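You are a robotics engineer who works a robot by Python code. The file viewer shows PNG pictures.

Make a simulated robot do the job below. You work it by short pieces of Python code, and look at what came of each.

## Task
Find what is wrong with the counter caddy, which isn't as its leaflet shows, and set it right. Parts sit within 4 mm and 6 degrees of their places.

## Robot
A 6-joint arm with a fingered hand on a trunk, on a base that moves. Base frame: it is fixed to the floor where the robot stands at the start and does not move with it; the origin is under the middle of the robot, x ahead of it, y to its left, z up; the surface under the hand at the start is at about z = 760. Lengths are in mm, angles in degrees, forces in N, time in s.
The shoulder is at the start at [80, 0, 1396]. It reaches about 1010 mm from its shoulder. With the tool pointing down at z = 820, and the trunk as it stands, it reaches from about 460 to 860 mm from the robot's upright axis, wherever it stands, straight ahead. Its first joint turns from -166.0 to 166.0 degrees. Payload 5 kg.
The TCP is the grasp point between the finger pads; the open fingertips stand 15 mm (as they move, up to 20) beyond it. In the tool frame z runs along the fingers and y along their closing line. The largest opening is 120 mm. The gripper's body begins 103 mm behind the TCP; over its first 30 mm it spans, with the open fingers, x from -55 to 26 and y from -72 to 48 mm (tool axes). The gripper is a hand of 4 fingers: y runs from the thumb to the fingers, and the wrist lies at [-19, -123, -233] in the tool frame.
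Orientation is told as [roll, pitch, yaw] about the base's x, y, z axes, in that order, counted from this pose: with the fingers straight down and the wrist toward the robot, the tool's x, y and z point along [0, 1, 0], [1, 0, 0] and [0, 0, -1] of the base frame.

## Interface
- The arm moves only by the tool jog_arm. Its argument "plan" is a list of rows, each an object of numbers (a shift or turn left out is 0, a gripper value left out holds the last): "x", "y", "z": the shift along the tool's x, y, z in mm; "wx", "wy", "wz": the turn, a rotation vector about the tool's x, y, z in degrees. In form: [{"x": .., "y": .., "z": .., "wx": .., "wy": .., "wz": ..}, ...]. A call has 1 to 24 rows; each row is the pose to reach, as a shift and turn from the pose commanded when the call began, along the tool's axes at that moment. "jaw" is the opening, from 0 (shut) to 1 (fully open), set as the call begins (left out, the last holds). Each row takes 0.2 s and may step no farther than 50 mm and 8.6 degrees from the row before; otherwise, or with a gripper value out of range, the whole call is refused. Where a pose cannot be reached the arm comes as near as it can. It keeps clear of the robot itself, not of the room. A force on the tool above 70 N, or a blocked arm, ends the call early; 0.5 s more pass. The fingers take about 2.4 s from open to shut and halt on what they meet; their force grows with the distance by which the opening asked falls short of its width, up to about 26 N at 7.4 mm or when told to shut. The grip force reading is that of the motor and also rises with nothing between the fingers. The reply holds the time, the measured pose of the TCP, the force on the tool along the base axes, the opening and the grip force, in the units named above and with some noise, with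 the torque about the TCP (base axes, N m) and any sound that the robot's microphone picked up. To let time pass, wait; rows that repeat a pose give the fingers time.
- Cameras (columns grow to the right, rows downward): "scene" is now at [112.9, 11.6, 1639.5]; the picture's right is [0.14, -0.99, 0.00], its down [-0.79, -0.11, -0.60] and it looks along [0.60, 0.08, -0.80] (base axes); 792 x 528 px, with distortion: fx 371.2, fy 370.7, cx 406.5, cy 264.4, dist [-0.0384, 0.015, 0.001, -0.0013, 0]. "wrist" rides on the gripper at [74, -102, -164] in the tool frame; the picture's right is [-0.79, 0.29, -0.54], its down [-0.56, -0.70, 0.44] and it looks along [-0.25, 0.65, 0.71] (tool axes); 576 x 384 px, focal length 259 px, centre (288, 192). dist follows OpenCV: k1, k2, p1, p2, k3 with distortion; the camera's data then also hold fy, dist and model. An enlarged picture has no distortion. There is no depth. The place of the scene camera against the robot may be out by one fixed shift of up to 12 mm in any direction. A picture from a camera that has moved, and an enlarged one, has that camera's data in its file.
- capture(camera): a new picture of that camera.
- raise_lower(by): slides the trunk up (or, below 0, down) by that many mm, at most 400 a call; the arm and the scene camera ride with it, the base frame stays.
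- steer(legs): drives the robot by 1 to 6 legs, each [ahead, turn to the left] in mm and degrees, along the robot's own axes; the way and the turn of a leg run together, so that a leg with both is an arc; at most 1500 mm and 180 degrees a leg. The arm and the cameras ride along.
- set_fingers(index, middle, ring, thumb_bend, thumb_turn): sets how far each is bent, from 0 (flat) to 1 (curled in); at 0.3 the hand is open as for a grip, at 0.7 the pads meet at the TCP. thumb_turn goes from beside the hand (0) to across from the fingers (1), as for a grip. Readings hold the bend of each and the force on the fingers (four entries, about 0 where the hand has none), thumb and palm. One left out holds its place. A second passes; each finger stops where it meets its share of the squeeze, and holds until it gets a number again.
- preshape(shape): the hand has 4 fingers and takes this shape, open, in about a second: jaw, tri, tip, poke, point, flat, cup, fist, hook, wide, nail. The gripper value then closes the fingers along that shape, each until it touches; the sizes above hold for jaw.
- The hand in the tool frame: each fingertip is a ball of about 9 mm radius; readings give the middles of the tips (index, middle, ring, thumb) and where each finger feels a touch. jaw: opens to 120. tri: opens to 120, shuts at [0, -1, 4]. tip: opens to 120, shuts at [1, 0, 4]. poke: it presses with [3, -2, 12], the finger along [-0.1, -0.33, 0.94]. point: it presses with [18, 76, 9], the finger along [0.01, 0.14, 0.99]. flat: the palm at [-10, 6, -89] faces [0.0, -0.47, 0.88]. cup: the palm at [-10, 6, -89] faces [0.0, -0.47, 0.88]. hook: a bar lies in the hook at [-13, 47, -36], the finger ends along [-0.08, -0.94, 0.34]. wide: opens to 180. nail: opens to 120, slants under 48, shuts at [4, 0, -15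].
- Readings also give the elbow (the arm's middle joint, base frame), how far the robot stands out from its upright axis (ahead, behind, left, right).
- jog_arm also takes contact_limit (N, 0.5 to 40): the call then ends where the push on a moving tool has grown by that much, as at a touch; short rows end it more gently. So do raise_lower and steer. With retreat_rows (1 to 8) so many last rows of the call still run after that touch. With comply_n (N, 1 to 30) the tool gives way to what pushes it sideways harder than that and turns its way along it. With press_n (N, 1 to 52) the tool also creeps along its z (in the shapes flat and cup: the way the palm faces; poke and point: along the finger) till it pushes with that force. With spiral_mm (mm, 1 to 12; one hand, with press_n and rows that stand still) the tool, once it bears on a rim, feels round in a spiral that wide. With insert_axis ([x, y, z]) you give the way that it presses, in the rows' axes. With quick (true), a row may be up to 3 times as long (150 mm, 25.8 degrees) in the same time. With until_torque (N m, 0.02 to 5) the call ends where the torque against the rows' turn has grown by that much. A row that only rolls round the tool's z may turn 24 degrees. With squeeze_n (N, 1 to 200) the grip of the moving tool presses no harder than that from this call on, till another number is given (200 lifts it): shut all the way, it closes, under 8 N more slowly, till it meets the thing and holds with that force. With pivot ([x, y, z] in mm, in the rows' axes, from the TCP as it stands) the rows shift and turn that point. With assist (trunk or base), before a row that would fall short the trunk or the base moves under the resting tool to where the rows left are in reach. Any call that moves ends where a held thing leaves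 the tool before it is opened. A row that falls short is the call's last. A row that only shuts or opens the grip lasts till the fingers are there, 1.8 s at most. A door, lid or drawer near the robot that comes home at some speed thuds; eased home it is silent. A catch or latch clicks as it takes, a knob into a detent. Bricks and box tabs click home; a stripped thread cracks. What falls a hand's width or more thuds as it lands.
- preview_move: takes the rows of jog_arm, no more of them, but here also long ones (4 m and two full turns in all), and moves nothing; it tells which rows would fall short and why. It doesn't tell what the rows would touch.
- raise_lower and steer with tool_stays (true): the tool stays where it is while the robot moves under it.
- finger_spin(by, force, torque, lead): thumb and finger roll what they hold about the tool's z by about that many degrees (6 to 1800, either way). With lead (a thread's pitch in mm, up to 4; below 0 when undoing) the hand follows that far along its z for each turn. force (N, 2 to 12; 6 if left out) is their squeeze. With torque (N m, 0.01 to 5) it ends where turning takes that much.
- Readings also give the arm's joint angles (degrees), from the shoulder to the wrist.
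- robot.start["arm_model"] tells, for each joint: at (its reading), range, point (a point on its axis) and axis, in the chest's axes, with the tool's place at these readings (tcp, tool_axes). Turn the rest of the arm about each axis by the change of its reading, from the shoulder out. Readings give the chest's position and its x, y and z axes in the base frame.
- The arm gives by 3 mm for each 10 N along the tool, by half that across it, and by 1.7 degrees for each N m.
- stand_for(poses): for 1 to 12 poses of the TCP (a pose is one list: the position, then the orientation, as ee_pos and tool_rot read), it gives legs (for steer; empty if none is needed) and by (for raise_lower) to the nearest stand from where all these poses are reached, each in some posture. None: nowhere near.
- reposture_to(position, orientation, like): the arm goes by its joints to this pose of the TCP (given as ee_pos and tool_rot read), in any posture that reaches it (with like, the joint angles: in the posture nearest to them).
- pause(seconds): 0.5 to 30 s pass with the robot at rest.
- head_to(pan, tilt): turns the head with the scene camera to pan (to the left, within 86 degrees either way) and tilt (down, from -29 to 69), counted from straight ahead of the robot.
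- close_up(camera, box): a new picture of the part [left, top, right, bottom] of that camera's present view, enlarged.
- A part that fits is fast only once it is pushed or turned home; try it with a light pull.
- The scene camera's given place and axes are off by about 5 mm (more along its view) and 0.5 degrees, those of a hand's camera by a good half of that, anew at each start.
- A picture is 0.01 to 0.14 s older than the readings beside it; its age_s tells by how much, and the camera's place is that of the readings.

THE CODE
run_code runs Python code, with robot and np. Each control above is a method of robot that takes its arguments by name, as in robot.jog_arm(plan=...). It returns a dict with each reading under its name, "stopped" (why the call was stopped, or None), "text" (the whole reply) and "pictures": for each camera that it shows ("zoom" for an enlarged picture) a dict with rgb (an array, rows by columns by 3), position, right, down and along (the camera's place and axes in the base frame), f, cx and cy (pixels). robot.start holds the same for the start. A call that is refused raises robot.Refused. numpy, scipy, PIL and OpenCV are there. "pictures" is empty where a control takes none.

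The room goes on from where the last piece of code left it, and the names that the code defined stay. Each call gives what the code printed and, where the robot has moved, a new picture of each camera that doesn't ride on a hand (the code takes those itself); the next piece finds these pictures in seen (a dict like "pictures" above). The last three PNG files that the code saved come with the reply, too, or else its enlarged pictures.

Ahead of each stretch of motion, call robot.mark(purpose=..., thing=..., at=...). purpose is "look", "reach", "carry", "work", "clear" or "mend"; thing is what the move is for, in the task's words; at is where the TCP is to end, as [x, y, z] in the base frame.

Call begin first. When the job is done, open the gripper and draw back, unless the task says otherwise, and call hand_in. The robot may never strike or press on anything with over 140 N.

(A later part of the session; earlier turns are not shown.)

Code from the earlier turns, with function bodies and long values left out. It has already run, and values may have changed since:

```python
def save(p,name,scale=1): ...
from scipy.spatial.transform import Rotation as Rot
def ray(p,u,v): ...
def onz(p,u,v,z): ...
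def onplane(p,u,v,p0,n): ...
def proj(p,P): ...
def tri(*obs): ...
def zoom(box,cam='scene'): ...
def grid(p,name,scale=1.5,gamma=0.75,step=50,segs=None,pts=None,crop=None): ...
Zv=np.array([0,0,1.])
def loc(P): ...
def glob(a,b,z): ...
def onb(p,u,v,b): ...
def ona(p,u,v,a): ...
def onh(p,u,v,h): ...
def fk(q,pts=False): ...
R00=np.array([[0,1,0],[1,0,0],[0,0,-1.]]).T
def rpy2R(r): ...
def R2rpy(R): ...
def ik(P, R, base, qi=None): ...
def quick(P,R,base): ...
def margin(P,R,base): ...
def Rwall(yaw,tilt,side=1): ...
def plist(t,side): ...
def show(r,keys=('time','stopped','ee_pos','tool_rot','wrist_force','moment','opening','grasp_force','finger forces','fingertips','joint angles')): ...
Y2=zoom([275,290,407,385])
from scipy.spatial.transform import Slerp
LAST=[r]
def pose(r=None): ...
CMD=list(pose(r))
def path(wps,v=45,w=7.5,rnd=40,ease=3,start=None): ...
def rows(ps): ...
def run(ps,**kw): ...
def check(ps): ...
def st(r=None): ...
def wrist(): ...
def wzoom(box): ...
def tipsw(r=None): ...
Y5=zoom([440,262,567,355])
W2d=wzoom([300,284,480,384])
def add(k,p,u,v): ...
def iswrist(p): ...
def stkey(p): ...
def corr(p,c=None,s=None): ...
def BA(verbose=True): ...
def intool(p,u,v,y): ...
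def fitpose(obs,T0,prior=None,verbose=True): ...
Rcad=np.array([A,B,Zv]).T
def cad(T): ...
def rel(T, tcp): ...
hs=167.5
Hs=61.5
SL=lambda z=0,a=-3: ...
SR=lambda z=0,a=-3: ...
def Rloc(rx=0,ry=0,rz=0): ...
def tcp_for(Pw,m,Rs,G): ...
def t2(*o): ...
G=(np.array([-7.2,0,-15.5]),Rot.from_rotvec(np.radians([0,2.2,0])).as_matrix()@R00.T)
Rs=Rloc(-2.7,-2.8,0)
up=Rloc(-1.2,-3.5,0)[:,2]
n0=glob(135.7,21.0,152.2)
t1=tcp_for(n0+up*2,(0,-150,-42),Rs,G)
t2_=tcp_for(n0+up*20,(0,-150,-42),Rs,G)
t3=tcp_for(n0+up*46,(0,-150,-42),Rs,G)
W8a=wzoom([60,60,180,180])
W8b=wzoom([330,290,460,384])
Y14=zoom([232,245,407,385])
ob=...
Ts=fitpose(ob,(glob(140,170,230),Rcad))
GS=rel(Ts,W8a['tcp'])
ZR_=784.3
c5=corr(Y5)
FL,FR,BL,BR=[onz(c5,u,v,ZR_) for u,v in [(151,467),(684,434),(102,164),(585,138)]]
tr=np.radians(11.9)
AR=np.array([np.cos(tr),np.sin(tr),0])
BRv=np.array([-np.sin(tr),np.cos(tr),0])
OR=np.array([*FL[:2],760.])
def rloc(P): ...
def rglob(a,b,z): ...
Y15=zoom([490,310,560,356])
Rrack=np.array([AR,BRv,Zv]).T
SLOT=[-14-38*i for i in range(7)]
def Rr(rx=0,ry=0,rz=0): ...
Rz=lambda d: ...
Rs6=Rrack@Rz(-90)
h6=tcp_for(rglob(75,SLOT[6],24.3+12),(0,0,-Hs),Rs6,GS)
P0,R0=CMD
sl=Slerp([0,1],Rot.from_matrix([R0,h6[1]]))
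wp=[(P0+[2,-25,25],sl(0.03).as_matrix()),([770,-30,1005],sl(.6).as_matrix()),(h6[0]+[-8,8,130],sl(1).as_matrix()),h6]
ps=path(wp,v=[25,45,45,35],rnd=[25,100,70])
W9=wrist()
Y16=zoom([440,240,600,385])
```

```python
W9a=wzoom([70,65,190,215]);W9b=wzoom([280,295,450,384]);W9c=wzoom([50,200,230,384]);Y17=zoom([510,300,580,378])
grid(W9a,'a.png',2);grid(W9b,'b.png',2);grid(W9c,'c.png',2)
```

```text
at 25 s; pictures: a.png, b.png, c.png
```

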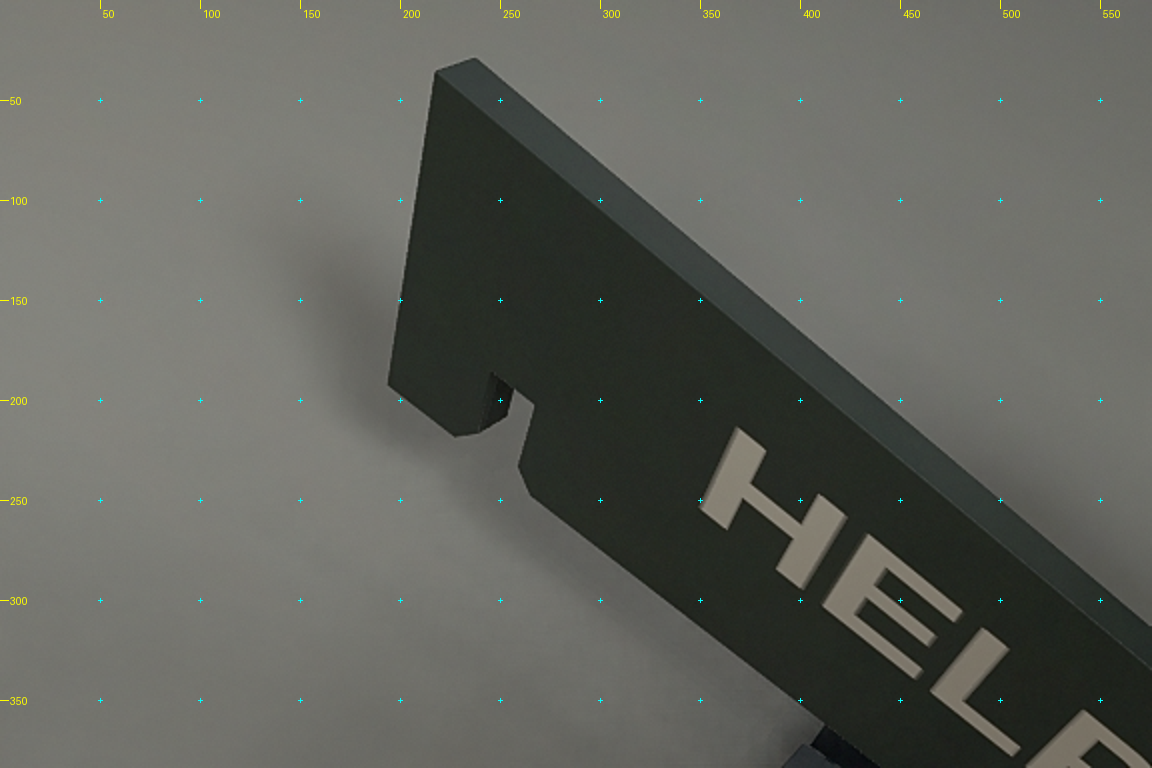

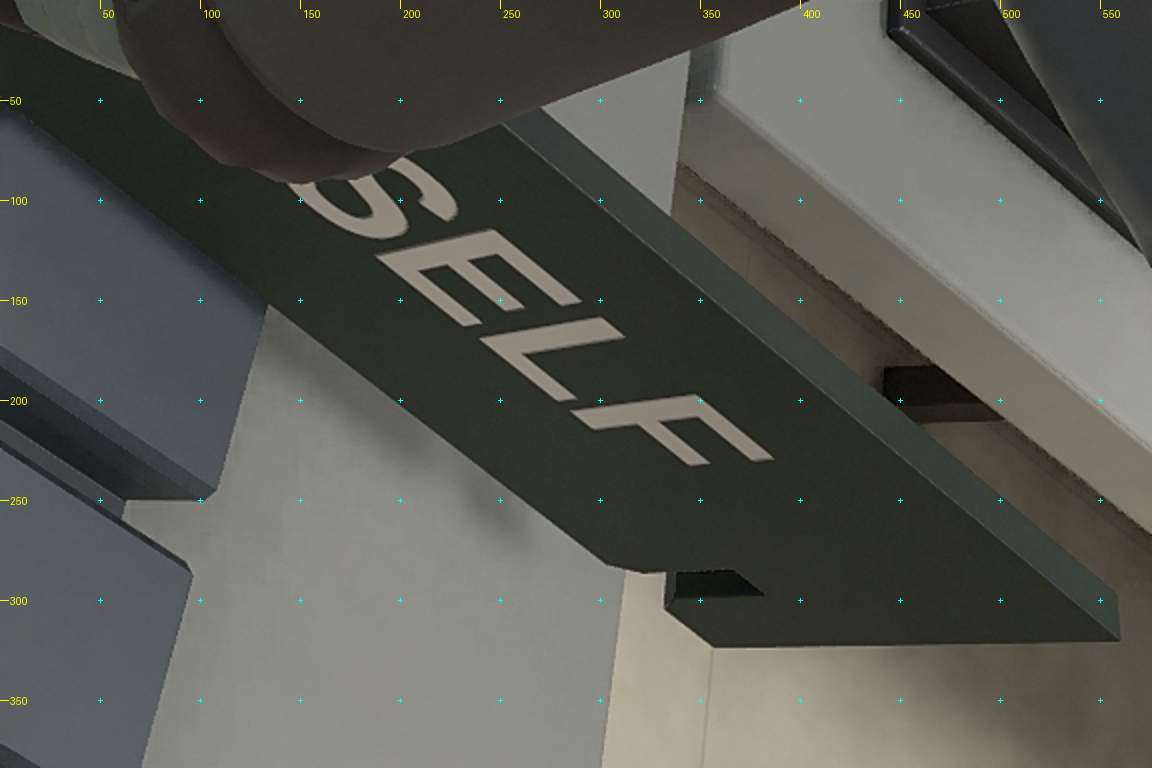

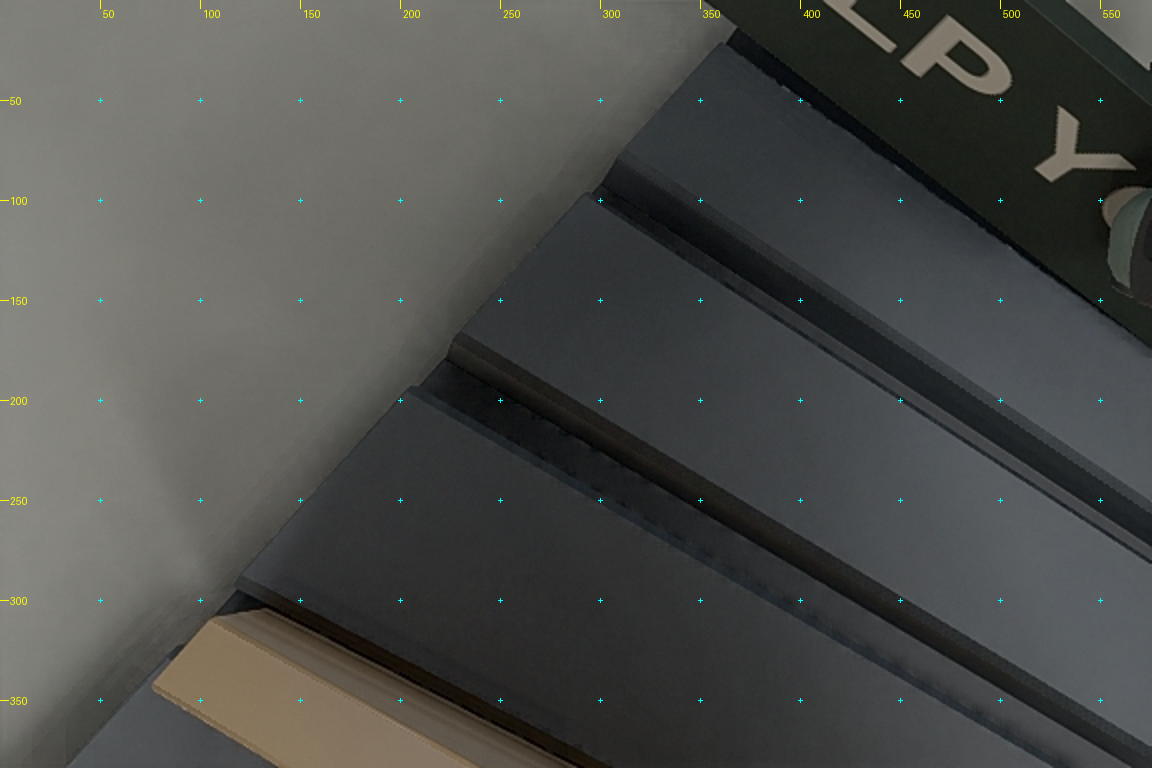

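```python
grid(Y17,'a.png');Y18=zoom([232,290,390,385]);grid(Y18,'b.png')
```

```text
at 25 s; pictures: a.png, b.png
```

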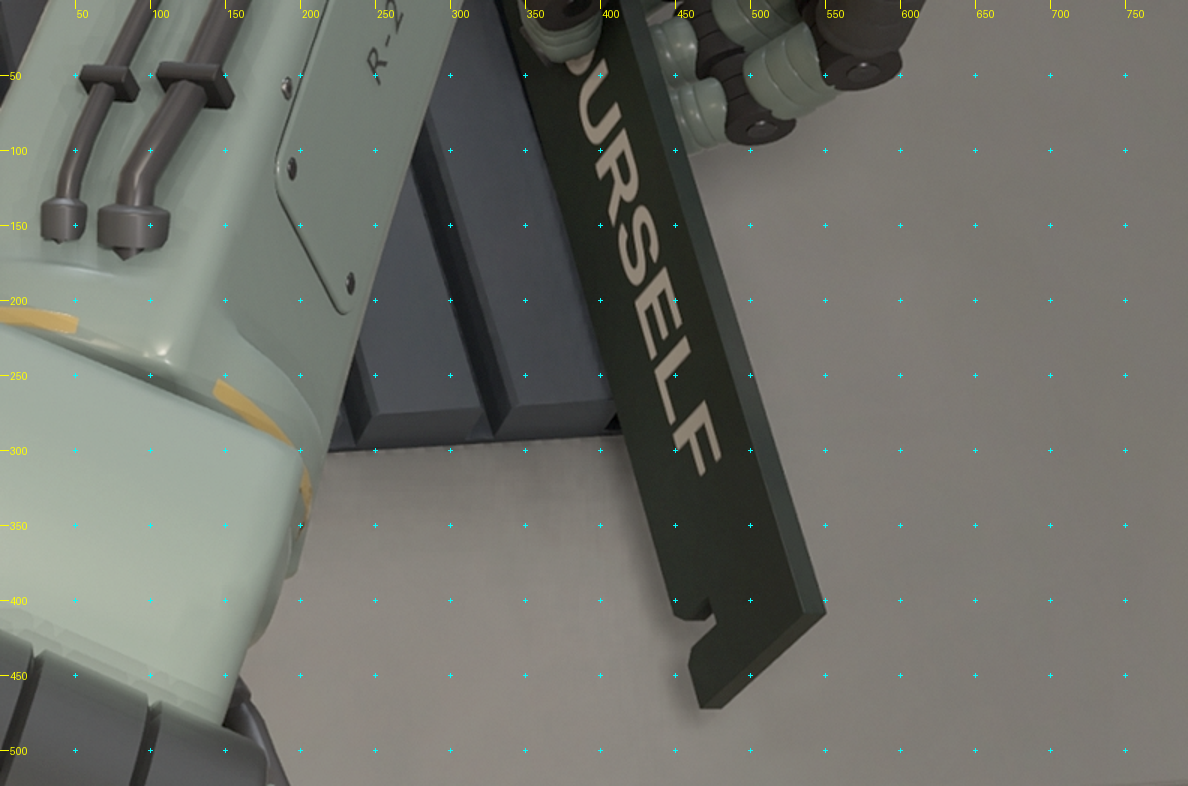

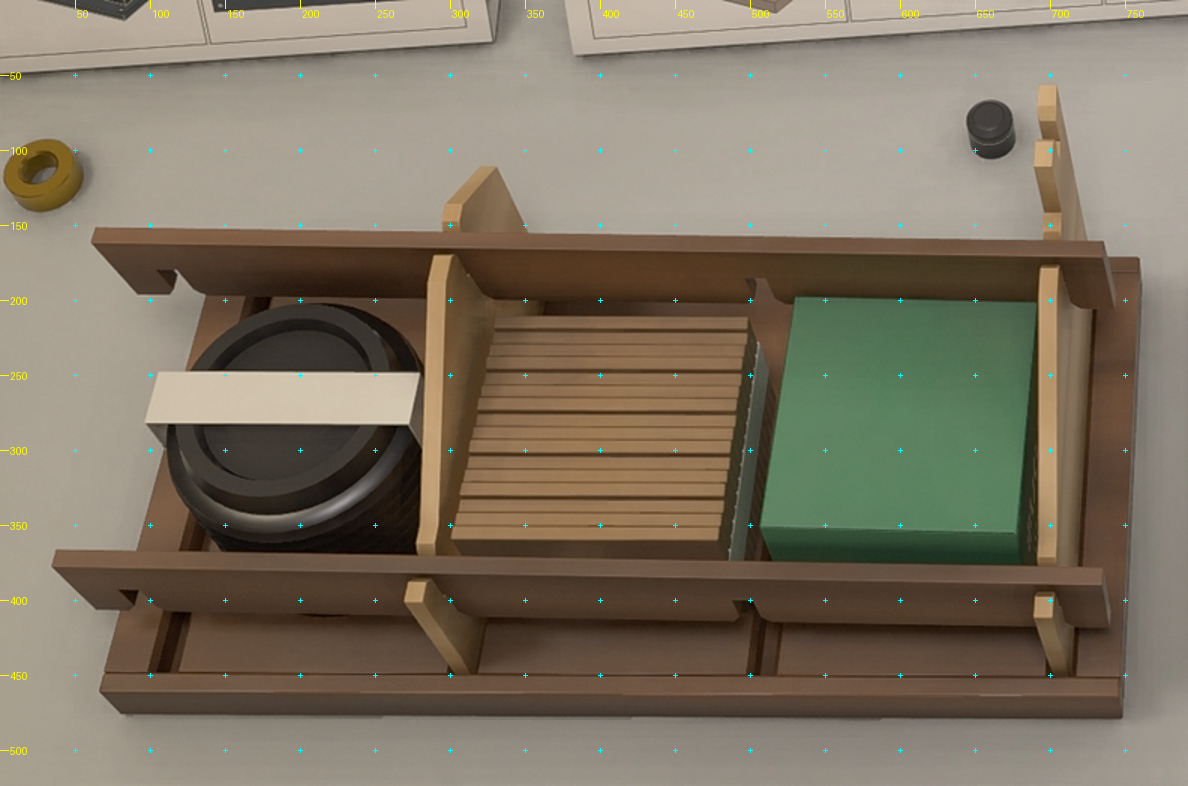

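```python
for k,o in {'r5 front right':[(Y5,589,440),(W9b,108,245),(Y17,341,269)],'r5 front left':[(Y5,566,441),(W9b,96,287.5),(Y17,318,271)],
 'r6 back left':[(Y5,550,140),(W9c,361,21)],'r5 back right':[(Y5,499,142),(W9c,312,74)],'r5 back left':[(Y5,478,144),(W9c,292,96)],'r4 back right':[(Y5,427,146),(W9c,229,165)],'r4 back left':[(W9c,204,192)]}.items():
    for x in o: add(k,*x)
PT,ZT=BA(False)
for k in PT:
    if k[0]=='r': print(k,rloc(PT[k]))
ob=[(W9a,217.5,35.5,SL()),(W9a,194,192,SL(Hs)),(W9a,237.5,28.5,SL(0,3)),(W9a,246,186,(-3,hs-14,-42)),(W9a,267,202,(-3,hs-21,-42)),(W9b,560,320,SR()),(W9b,558,297,SR(0,3)),(W9b,357,323.5,SR(Hs)),(Y17,536,409,SR()),(Y17,551,408,SR(0,3)),(Y17,467,472,SR(Hs))]
Ts=fitpose(ob,(rglob(75,-242,95),Rs6))
def rk(T,R0_): return rloc(T[0]),np.degrees(Rot.from_matrix(Rrack.T@T[1]@R0_.T@Rrack).as_rotvec())
print(rk(Ts,Rs6))
GS=rel(Ts,W9a['tcp']);print(GS[0],np.degrees(Rot.from_matrix(GS[1]@R00).as_rotvec()))
for m in (SL(Hs,0),SR(Hs,0)): print(rloc(Ts[0]+Ts[1]@np.array(m)))
```

```text
scene [-0.38, -4.5, -5.24, 0.07, 0.22, -0.27] 
wrist [-0.27, -0.78, 1.2, 0.13, 0.3, 0.05] table 762.1 cost 29.5 known res [0.6 0.4 1.7 2.5 1.2]
rack FLbot [-0.6 -2.5  2. ]
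rack FRbot [   0.1 -258.3    2.2]
rack FRtop [   0.3 -258.1   25.4]
rwall top [163.1 -17.9 156.1]
rwall front [ 13.6 -18.5  82. ]
rack BLtop [168.1  -1.9  26.3]
rack BLbot [168.8  -2.2   2.1]
rack BRtop [ 169.4 -257.6   26.1]
rack FLtop [-0.7 -1.8 25.1]
r5 front right [  -0.3 -210.7   26.6]
r5 front left [  -0.3 -200.1   26.4]
r6 back left [ 168.4 -238.3   27.4]
r5 back right [ 168.7 -210.7   27.4]
r5 back left [ 168.8 -200.6   26.4]
r4 back right [ 168.9 -172.9   26.9]
res [0.1 0.1 0.2 0.3 0.1 0.2 0.3 0.1 0.6 0.4 0.4]
(array([  78.3, -242.8,   96.7]), array([ 3.8, -0.3, -2.1]))
[ -7.6   0.3 -17.3] [2.8 2.1 6.2]
[ 246.  -244.9   35.8]
[ -88.8 -232.5   34.8]
at 25 s; pictures: none, as the robot has not moved
```

```python
OR=np.array([*PT['rack FLtop'][:2],760.]);OR[:2]+=0.3*AR[:2]
SLOT=[-13.7-38*i for i in range(7)]
print(rloc(PT['r5 front right']),rloc(PT['r5 front left']),rloc(PT['r5 back right']),rloc(PT['r5 back left']))
CMD[:]=pose()
a1=tcp_for(rglob(78,SLOT[6],31),(0,0,-Hs),Rs6,GS);a2=tcp_for(rglob(78,SLOT[6],2),(0,0,-Hs),Rs6,GS)
ps=path([a1,a2],v=[4,5],w=1.5,rnd=2,ease=1)
r=run(ps,contact_limit=2.5);st()
P,R=pose();print('sign foot',rloc(P+R@(GS[0]+GS[1]@np.array([0,0,-Hs]))))
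W10=wrist();grid(W10,'a.png',2)
Y19=zoom([510,300,580,378]);grid(Y19,'b.png')
```

```text
[   0.1 -208.9   26.6] [   0.  -198.4   26.4] [ 169.1 -209.    27.4] [ 169.2 -198.8   26.4]
STOPPED stopped in row 10: the force on the tool changed by as much as was asked; the commanded pose now lies on the row's line, as far along as the tool got
t 27.5 P [ 853.3 -291.1  810.2] rpy [-2.1, -2.9, -71.9] dP [0. 0. 0.] dR [0. 0. 0.] F [0.8, -0.2, 0.3] M [0.0, -0.02, 0.02] open 1.0 gf 25.7 ff [15.9, 7.0, 2.0, 0.0, 24.8, 0.0] 
 tips [[6.8, 10.4, 5.3], [-13.6, 9.9, 4.6], [-36.3, 7.7, -0.5], [0.4, -9.4, 2.9]] bend [0.69, 0.7, 0.71, 0.7, 1.0] q [17.0, 30.2, 0.0, 54.6, -36.5, -65.8, 64.1]
  >> touch: [[7.6, 5.6, 4.3], [-12.9, 1.9, 4.3], [-34.5, -0.5, -0.6], [-1.3, -2.6, 3.2]]
  >> stopped in row 10: the force on the tool changed by as much as was asked; the commanded pose now lies on the row's line, as far along as the tool got
sign foot [  78.5 -241.5    6.3]
at 28 s; pictures: scene, a.png, b.png
```

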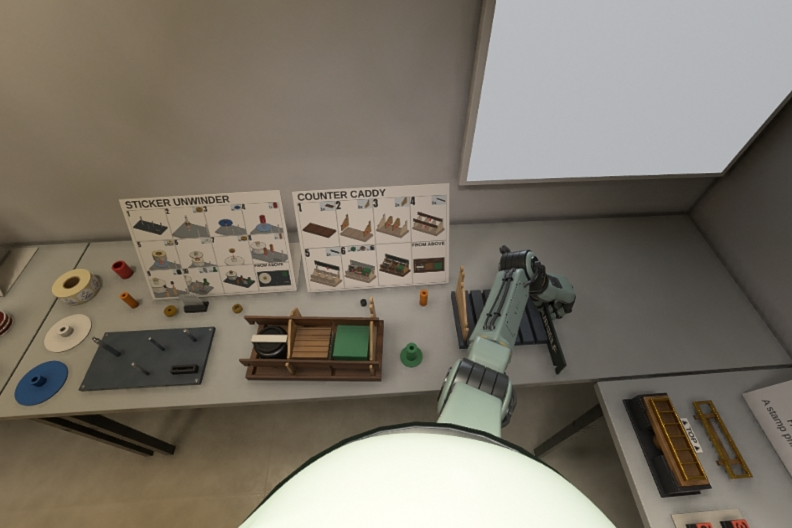

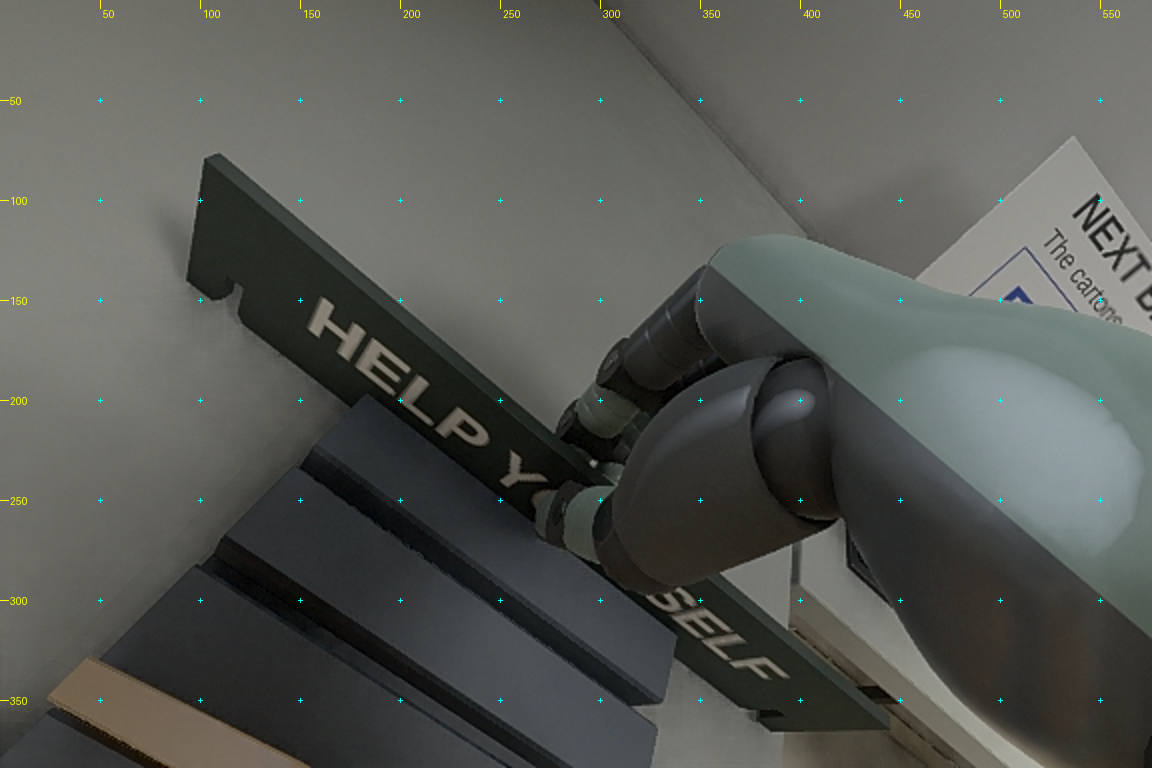

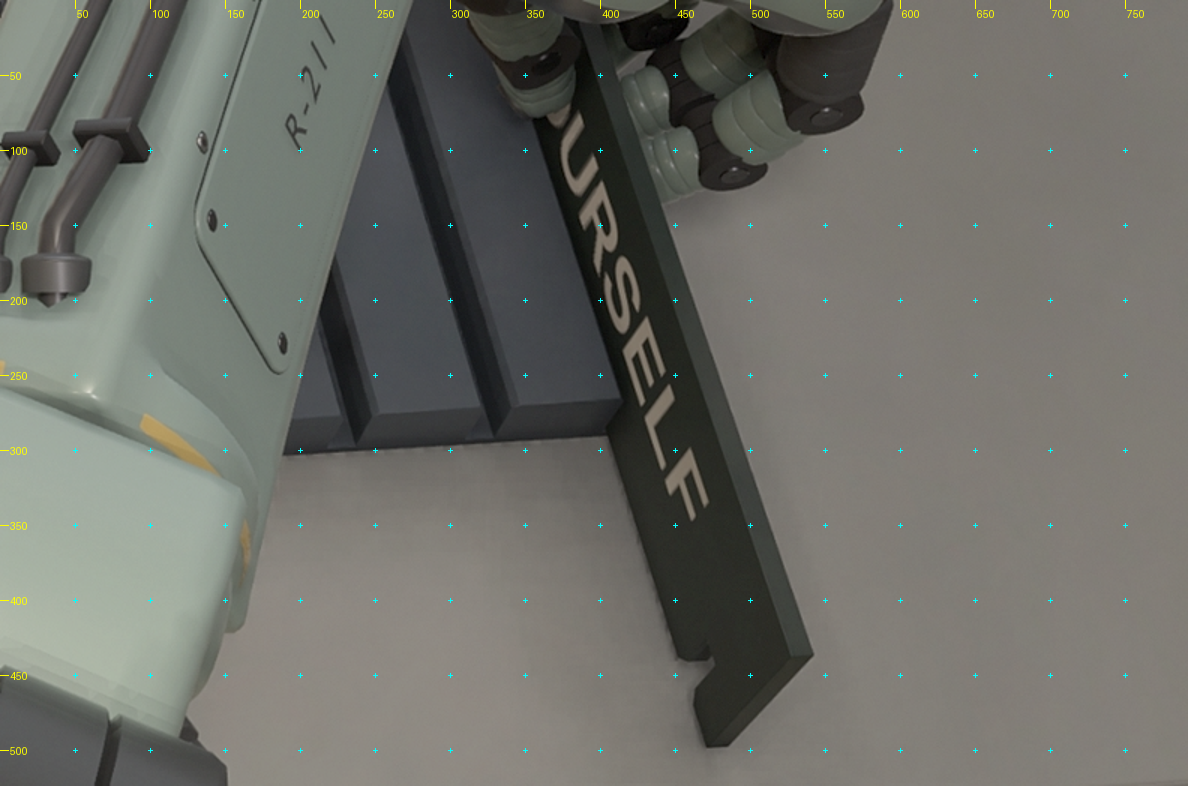

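```python
SIGN_REL=pose();SIGN_T=(SIGN_REL[0]+SIGN_REL[1]@GS[0],Rs6)
robot.mark(purpose='clear',thing='sign of the counter caddy',at=(SIGN_REL[0]+[0,0,60]).tolist())
r=run([tuple(CMD)],jaw=0.25);st()
P0,R0=CMD
mid=(np.array([735,30,985.]),rpy2R([0,0,0]))
ps=path([(P0+[-2,2,70],R0),([800,-200,975],rpy2R([0,0,-48])),mid],v=[30,45,45],rnd=[35,80]);check(ps)
robot.mark(purpose='mend',thing='raised end wall of the counter caddy',at=glob(135,20,185).tolist())
r=run(ps);st()
W11=wrist();grid(W11,'a.png',2)
```

```text
t 29.1 P [ 853.2 -291.1  810.1] rpy [-2.1, -2.9, -71.9] dP [-0.1  0.  -0.1] dR [0. 0. 0.] F [0.3, 0.2, -0.4] M [0.03, -0.03, 0.01] open 31.4 gf 0.1 ff [0.0, 0.1, 0.1, 0.0, 0.0, 0.0] 
 tips [[8.2, 24.0, 5.7], [-14.3, 24.4, 4.7], [-36.2, 23.7, -0.1], [0.0, -24.4, 3.4]] bend [0.6, 0.6, 0.6, 0.59, 1.0] q [17.0, 30.2, 0.0, 54.6, -36.5, -65.9, 64.1]
15 rows, min margin 16.4
t 32.5 P [735.2  30.4 984.4] rpy [0.1, 0.1, -0.1] dP [ 0.2  0.4 -0.6] dR [ 0.1  0.1 -0.1] F [0.0, 0.7, -0.5] M [0.0, 0.02, -0.02] open 32.0 gf 0.1 ff [0.0, 0.0, 0.0, 0.1, 0.0, 0.0] 
 tips [[8.2, 24.0, 5.7], [-14.3, 24.4, 4.7], [-35.8, 26.1, 0.1], [0.0, -24.4, 3.4]] bend [0.6, 0.6, 0.6, 0.59, 1.0] q [-1.5, 4.3, 0.0, 124.3, -1.0, -91.7, 1.5]
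at 32 s; pictures: scene, a.png
```

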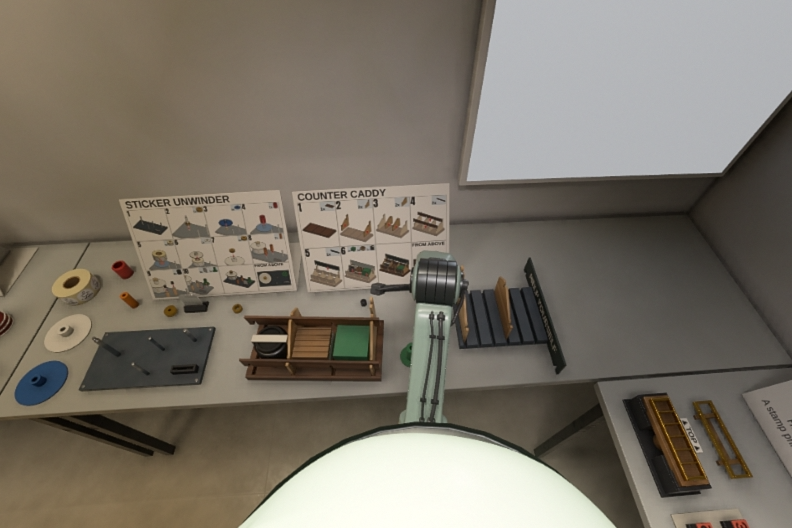

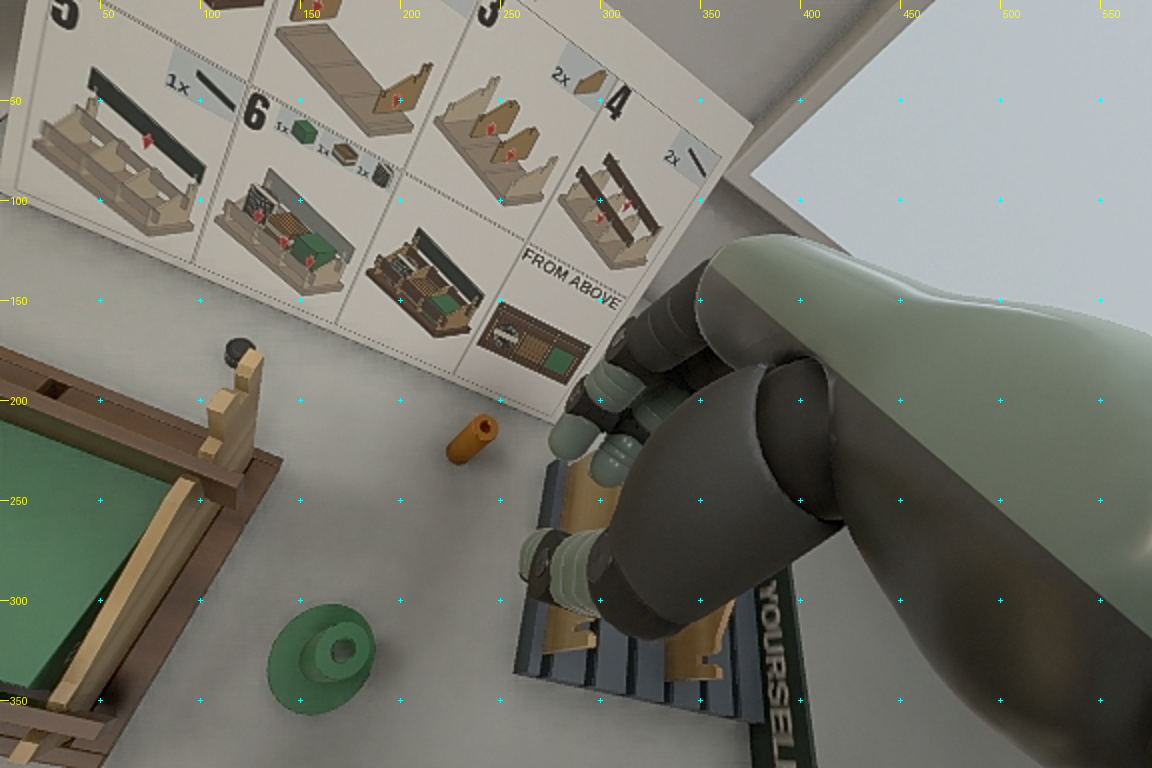

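```python
W11a=wzoom([60,165,170,265]);W11b=wzoom([0,284,110,384]);W11c=wzoom([105,212,150,242])
grid(W11a,'a.png',2,gamma=.6);grid(W11b,'b.png',2,gamma=.6);grid(W11c,'c.png',2,gamma=.55)
Y20=zoom([300,295,400,385])
```

```text
at 32 s; pictures: a.png, b.png, c.png
```

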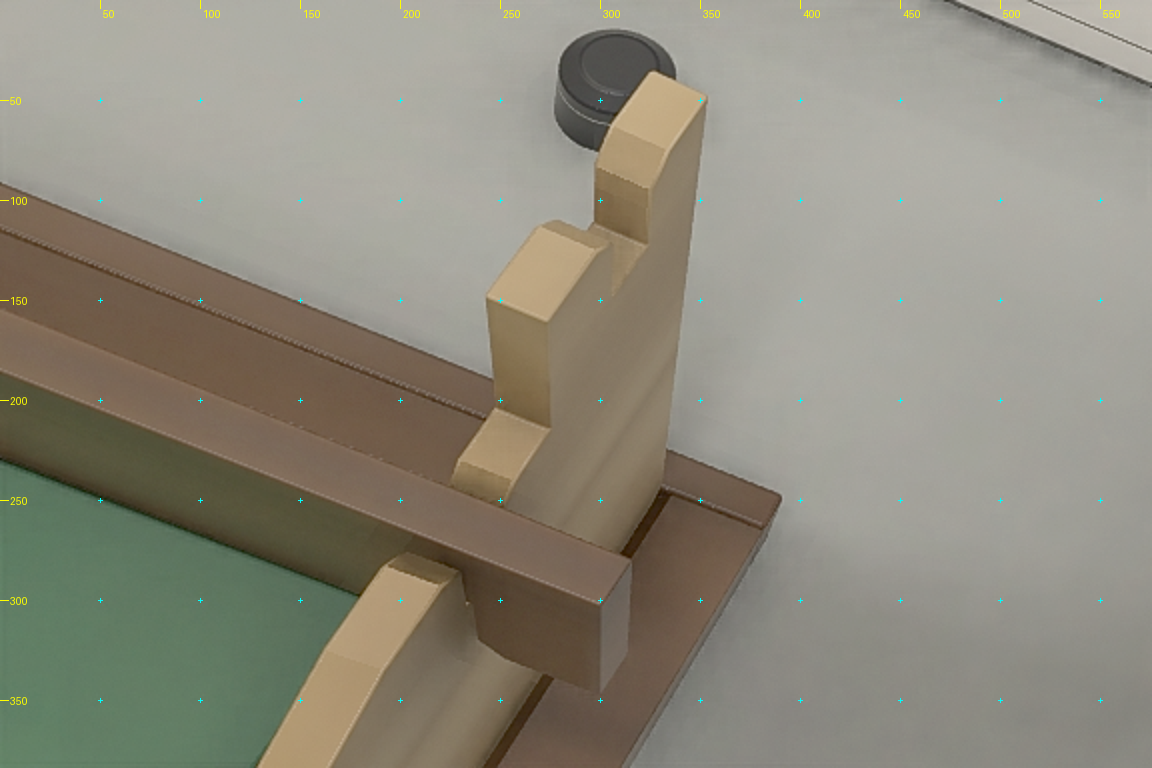

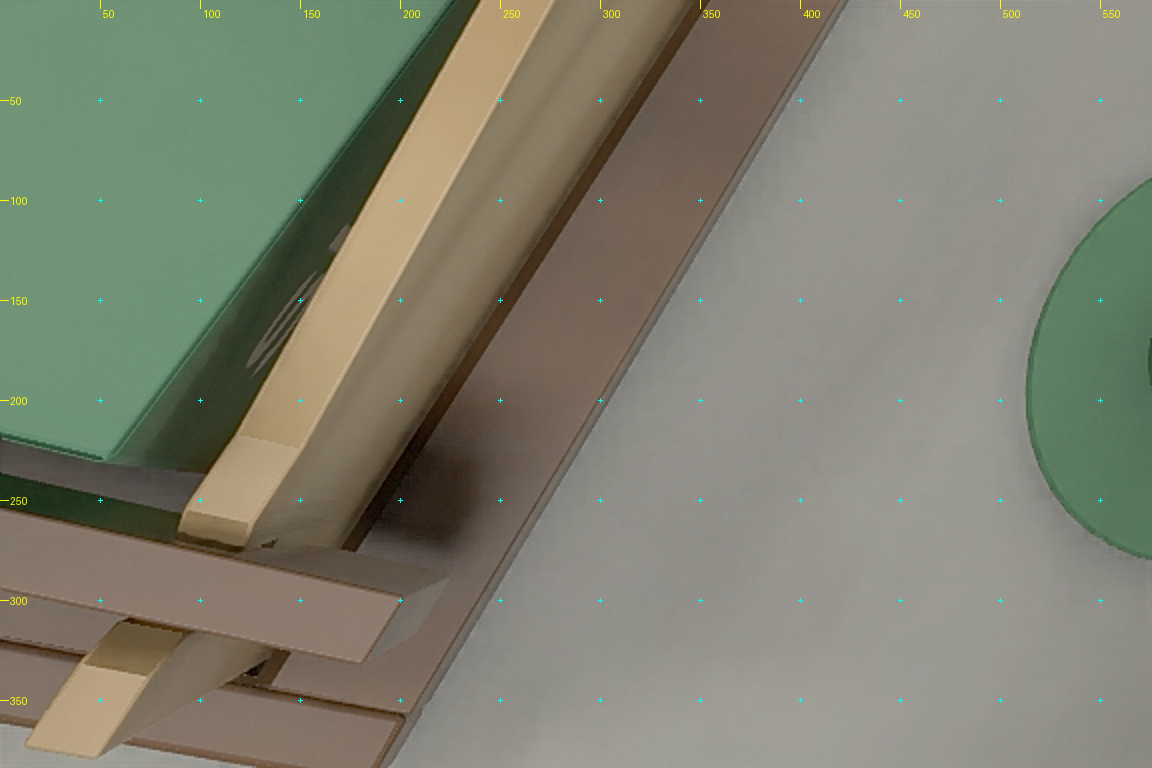

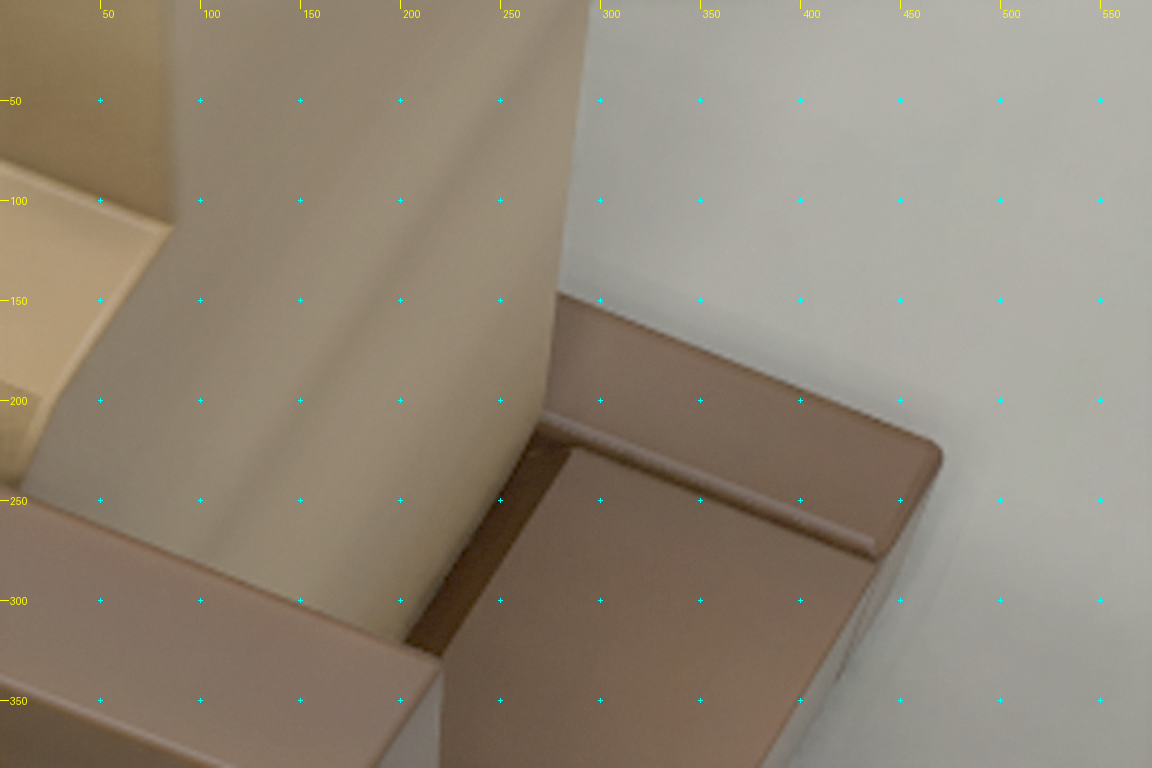

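```python
grid(Y20,'a.png');Y21=zoom([505,250,595,378]);grid(Y21,'b.png')
```

```text
at 32 s; pictures: a.png, b.png
```

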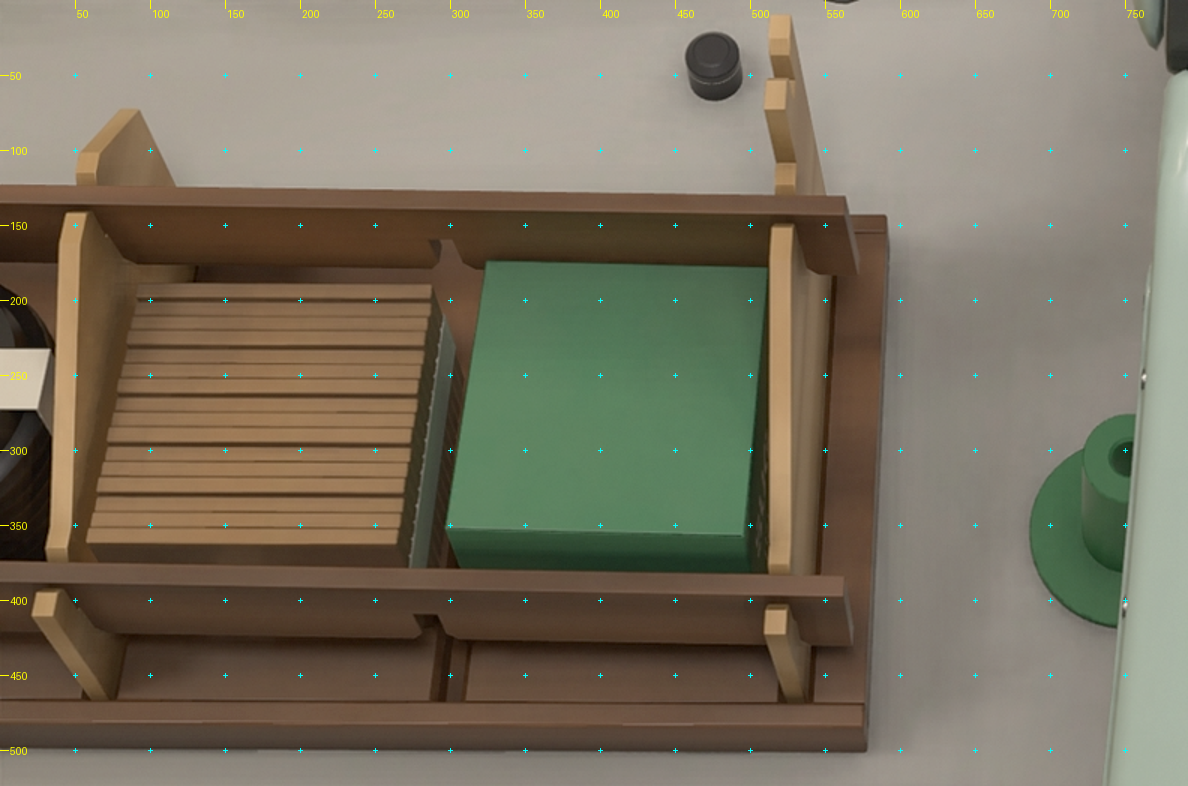

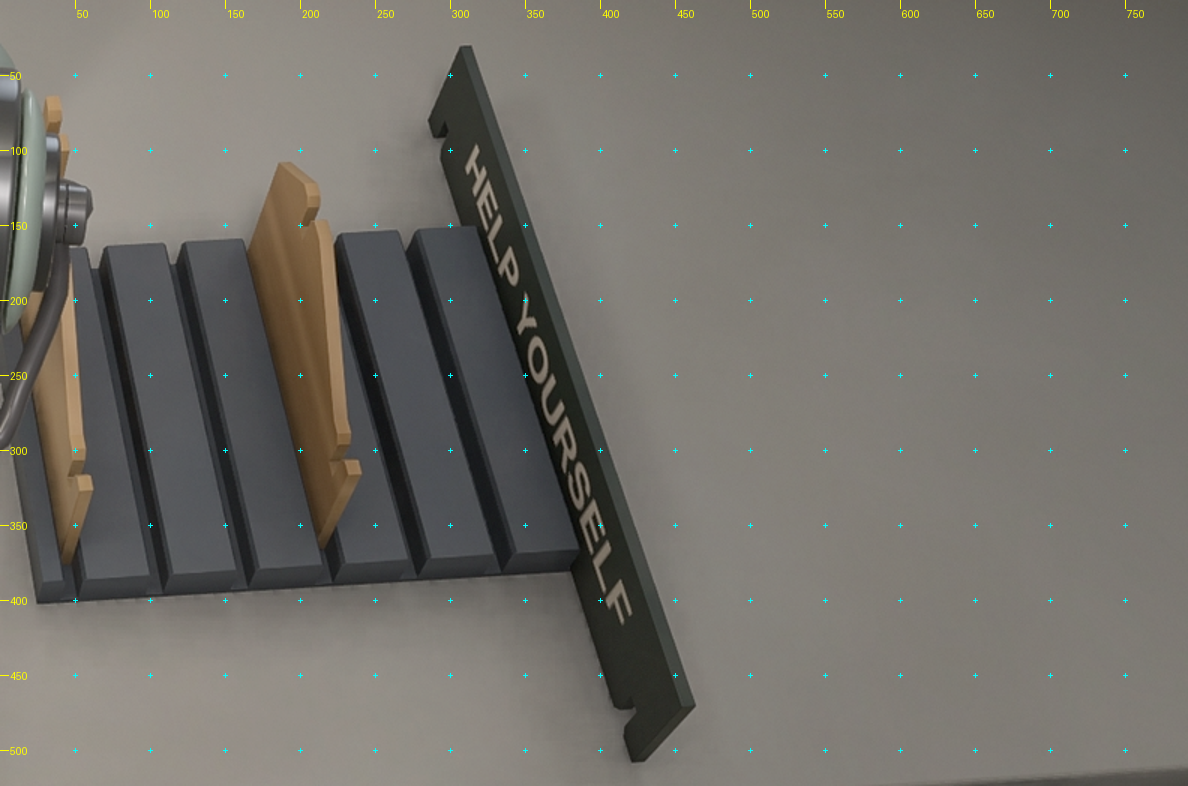

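```python
for x in [('BRtop',W11a,391,248),('BRtop',Y20,591,144),('FRtop',Y20,575,483),('FRbot',Y20,577,501),('rack FLbot',W11,256.5,336.3),('green hole',W11,171.5,325)]: add(*x)
new={'p rear R':[(W11a,353.5,48.5),(Y20,526,10)],'p rear L':[(W11a,326.5,35.5),(Y20,513,10)],'p front R':[(W11a,274,161),(Y20,523,73)],'p front L':[(W11a,243,148),(Y20,509,73)],
'w front R':[(W11b,50,379),(Y20,523,423)],'w front L':[(W11b,12.5,374),(Y20,509,423)],'br R':[(W11a,300,302),(Y20,564,143)],'br R bot':[(W11a,300,345.5),(Y20,572,183)],'fr R':[(W11b,181,331),(Y20,561,397)],'gr FR':[(W11b,53,229),(Y20,494,356)],
'rim F':[(W11b,203,357),(Y20,576,470)],'rim B':[(W11a,382,263),(Y20,591,154)],'groove3 FR':[(W11b,136,342),(Y20,541,469)]}
for k,o in new.items():
    for x in o: add(k,*x)
PT,ZT=BA(False)
for k in list(new)+['FRtop','BRtop','FLtop','FRbot','wall front top','post R','brail R top front','frail R top front','green FL','green BL']: print(k,loc(PT[k]))
print('rear foot',onh(corr(W11c),272,205,25.5),onh(corr(W11c),286,224,25.5))
print('green FL now',onh(corr(Y20),297,351,100),onh(corr(Y20),324,174,100),'before',onh(corr(Y2),354,364,100),onh(corr(Y2),376,194,100),onh(corr(Y2),541,365,100))
# outline of the wall in the rack, left face
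def onr(p,u,v,b): return rloc(onplane(corr(p),u,v,rglob(0,b,0),BRv))
for u,v in [(472,144),(472,164),(466,167),(440,167),(441,182),(470,180),(481,185),(483,206),(418,206),(418,221),(413,226),(385,224),(386,239),(412,238),(421,246),(424,266),(268,160)]: print(u,v,onr(W2d,u,v,-11.5))
```

```text
scene [-0.84, -4.52, -5.1, 0.08, 0.24, -0.29] 
wrist [-0.24, -0.85, 1.36, 0.1, 0.28, 0.02] table 762.4 cost 35.3 known res [0.4 0.4 1.8 2.3 1.2]
p rear R [151.6  20.4 162.8]
p rear L [150.7  25.9 164.6]
p front R [119.7  19.4 165.5]
p front L [119.7  25.3 165.5]
w front R [ 3.2 17.2 83.8]
w front L [ 3.1 22.9 84.1]
br R [105.5   4.1 132.6]
br R bot [107.4   2.3  93.3]
fr R [13.7  2.1 85.7]
gr FR [25.3 29.3 99.3]
rim F [ 6.5 -0.8 22.7]
rim B [159.   -0.5  23.7]
groove3 FR [ 6.9 13.7 22.1]
FRtop [-0.3 -1.3 25. ]
BRtop [164.9  -0.5  22.9]
FLtop [  0.  338.9  21.5]
FRbot [-0.1 -1.3  2.4]
wall front top [ 7.  19.2 85.8]
post R [134.5  24.3 163. ]
brail R top front [111.2   5.4 126.5]
frail R top front [16.1  3.  87.2]
green FL [ 25.1 108.6 100.2]
green BL [107.  109.5  99.2]
rear foot [158.6  15.8  25.5] [157.4  13.8  25.5]
green FL now [ 26.1 110.  100. ] [106.7 108.9 100. ] before [ 25.3 108.8 100. ] [106.9 109.4 100. ] [ 25.8  28.3 100. ]
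472 144 [164.6 -11.5 154.9]
472 164 [154.4 -11.5 153.1]
466 167 [153.1 -11.5 149.7]
440 167 [153.9 -11.5 135.9]
441 182 [146.2 -11.5 135.1]
470 180 [146.5 -11.5 150.5]
481 185 [143.8 -11.5 155.7]
483 206 [133.6 -11.5 154.8]
418 206 [134.6 -11.5 120.6]
418 221 [127.1 -11.5 119.4]
413 226 [124.7 -11.5 116.3]
385 224 [125.9 -11.5 100.5]
386 239 [118.3 -11.5 100.1]
412 238 [118.8 -11.5 114.9]
421 246 [114.9 -11.5 119.2]
424 266 [105.4 -11.5 119.3]
268 160 [164.6 -11.5  26.6]
at 32 s; pictures: none, as the robot has not moved
```

```python
def ont(p,u,v,tcp,x):
    P,R=tcp;X=onplane(corr(p),u,v,P+R[:,0]*x,R[:,0]);return R.T@(X-P)
print('ring DIP',ont(Y19,487,116,SIGN_REL,-46),'PIP',ont(Y19,551,76,SIGN_REL,-47),'thumb IP',ont(Y19,363,42,SIGN_REL,-11))
CMD[:]=pose()
Rc=rpy2R([0,0,7.65]);thumb=np.array(LAST[0]['fingertips'][3])
def TH(a,b,z): return (glob(a,b,z)-Rc@thumb,Rc)
ps=path([TH(135.4,15,205),TH(135.4,22.4,180)],v=[35,15],rnd=25,ease=2);check(ps)
robot.mark(purpose='mend',thing='raised end wall of the counter caddy',at=TH(142,22,164)[0].tolist())
r=run(ps);st();print('thumb',loc(tipsw()[3]))
W12=wzoom([200,200,380,340]);grid(W12,'a.png',2,pts=tipsw())
Y22=zoom([340,265,400,345]);grid(Y22,'b.png',pts=tipsw())
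```

```text
ring DIP [-46.   20.4 -17.1] PIP [-47.   38.6 -43.1] thumb IP [-11.  -19.7 -30.2]
8 rows, min margin 23.1
t 34.4 P [758.4 161.6 945.5] rpy [-0.2, 0.1, 7.7] dP [ 0.2 -0.4  2.1] dR [-0.2  0.1  0.1] F [0.4, -0.3, -0.4] M [0.01, -0.01, -0.01] open 32.0 gf 0.0 ff [0.0, 0.1, 0.0, 0.0, 0.0, 0.1] 
 tips [[8.2, 24.0, 5.7], [-14.3, 24.4, 4.7], [-35.8, 26.1, 0.1], [0.0, -24.4, 3.4]] bend [0.6, 0.6, 0.6, 0.59, 1.0] q [-18.0, 7.6, 0.0, 112.4, -6.4, -83.6, 9.0]
thumb [135.5  22.  182.1]
at 34 s; pictures: scene, a.png, b.png
```

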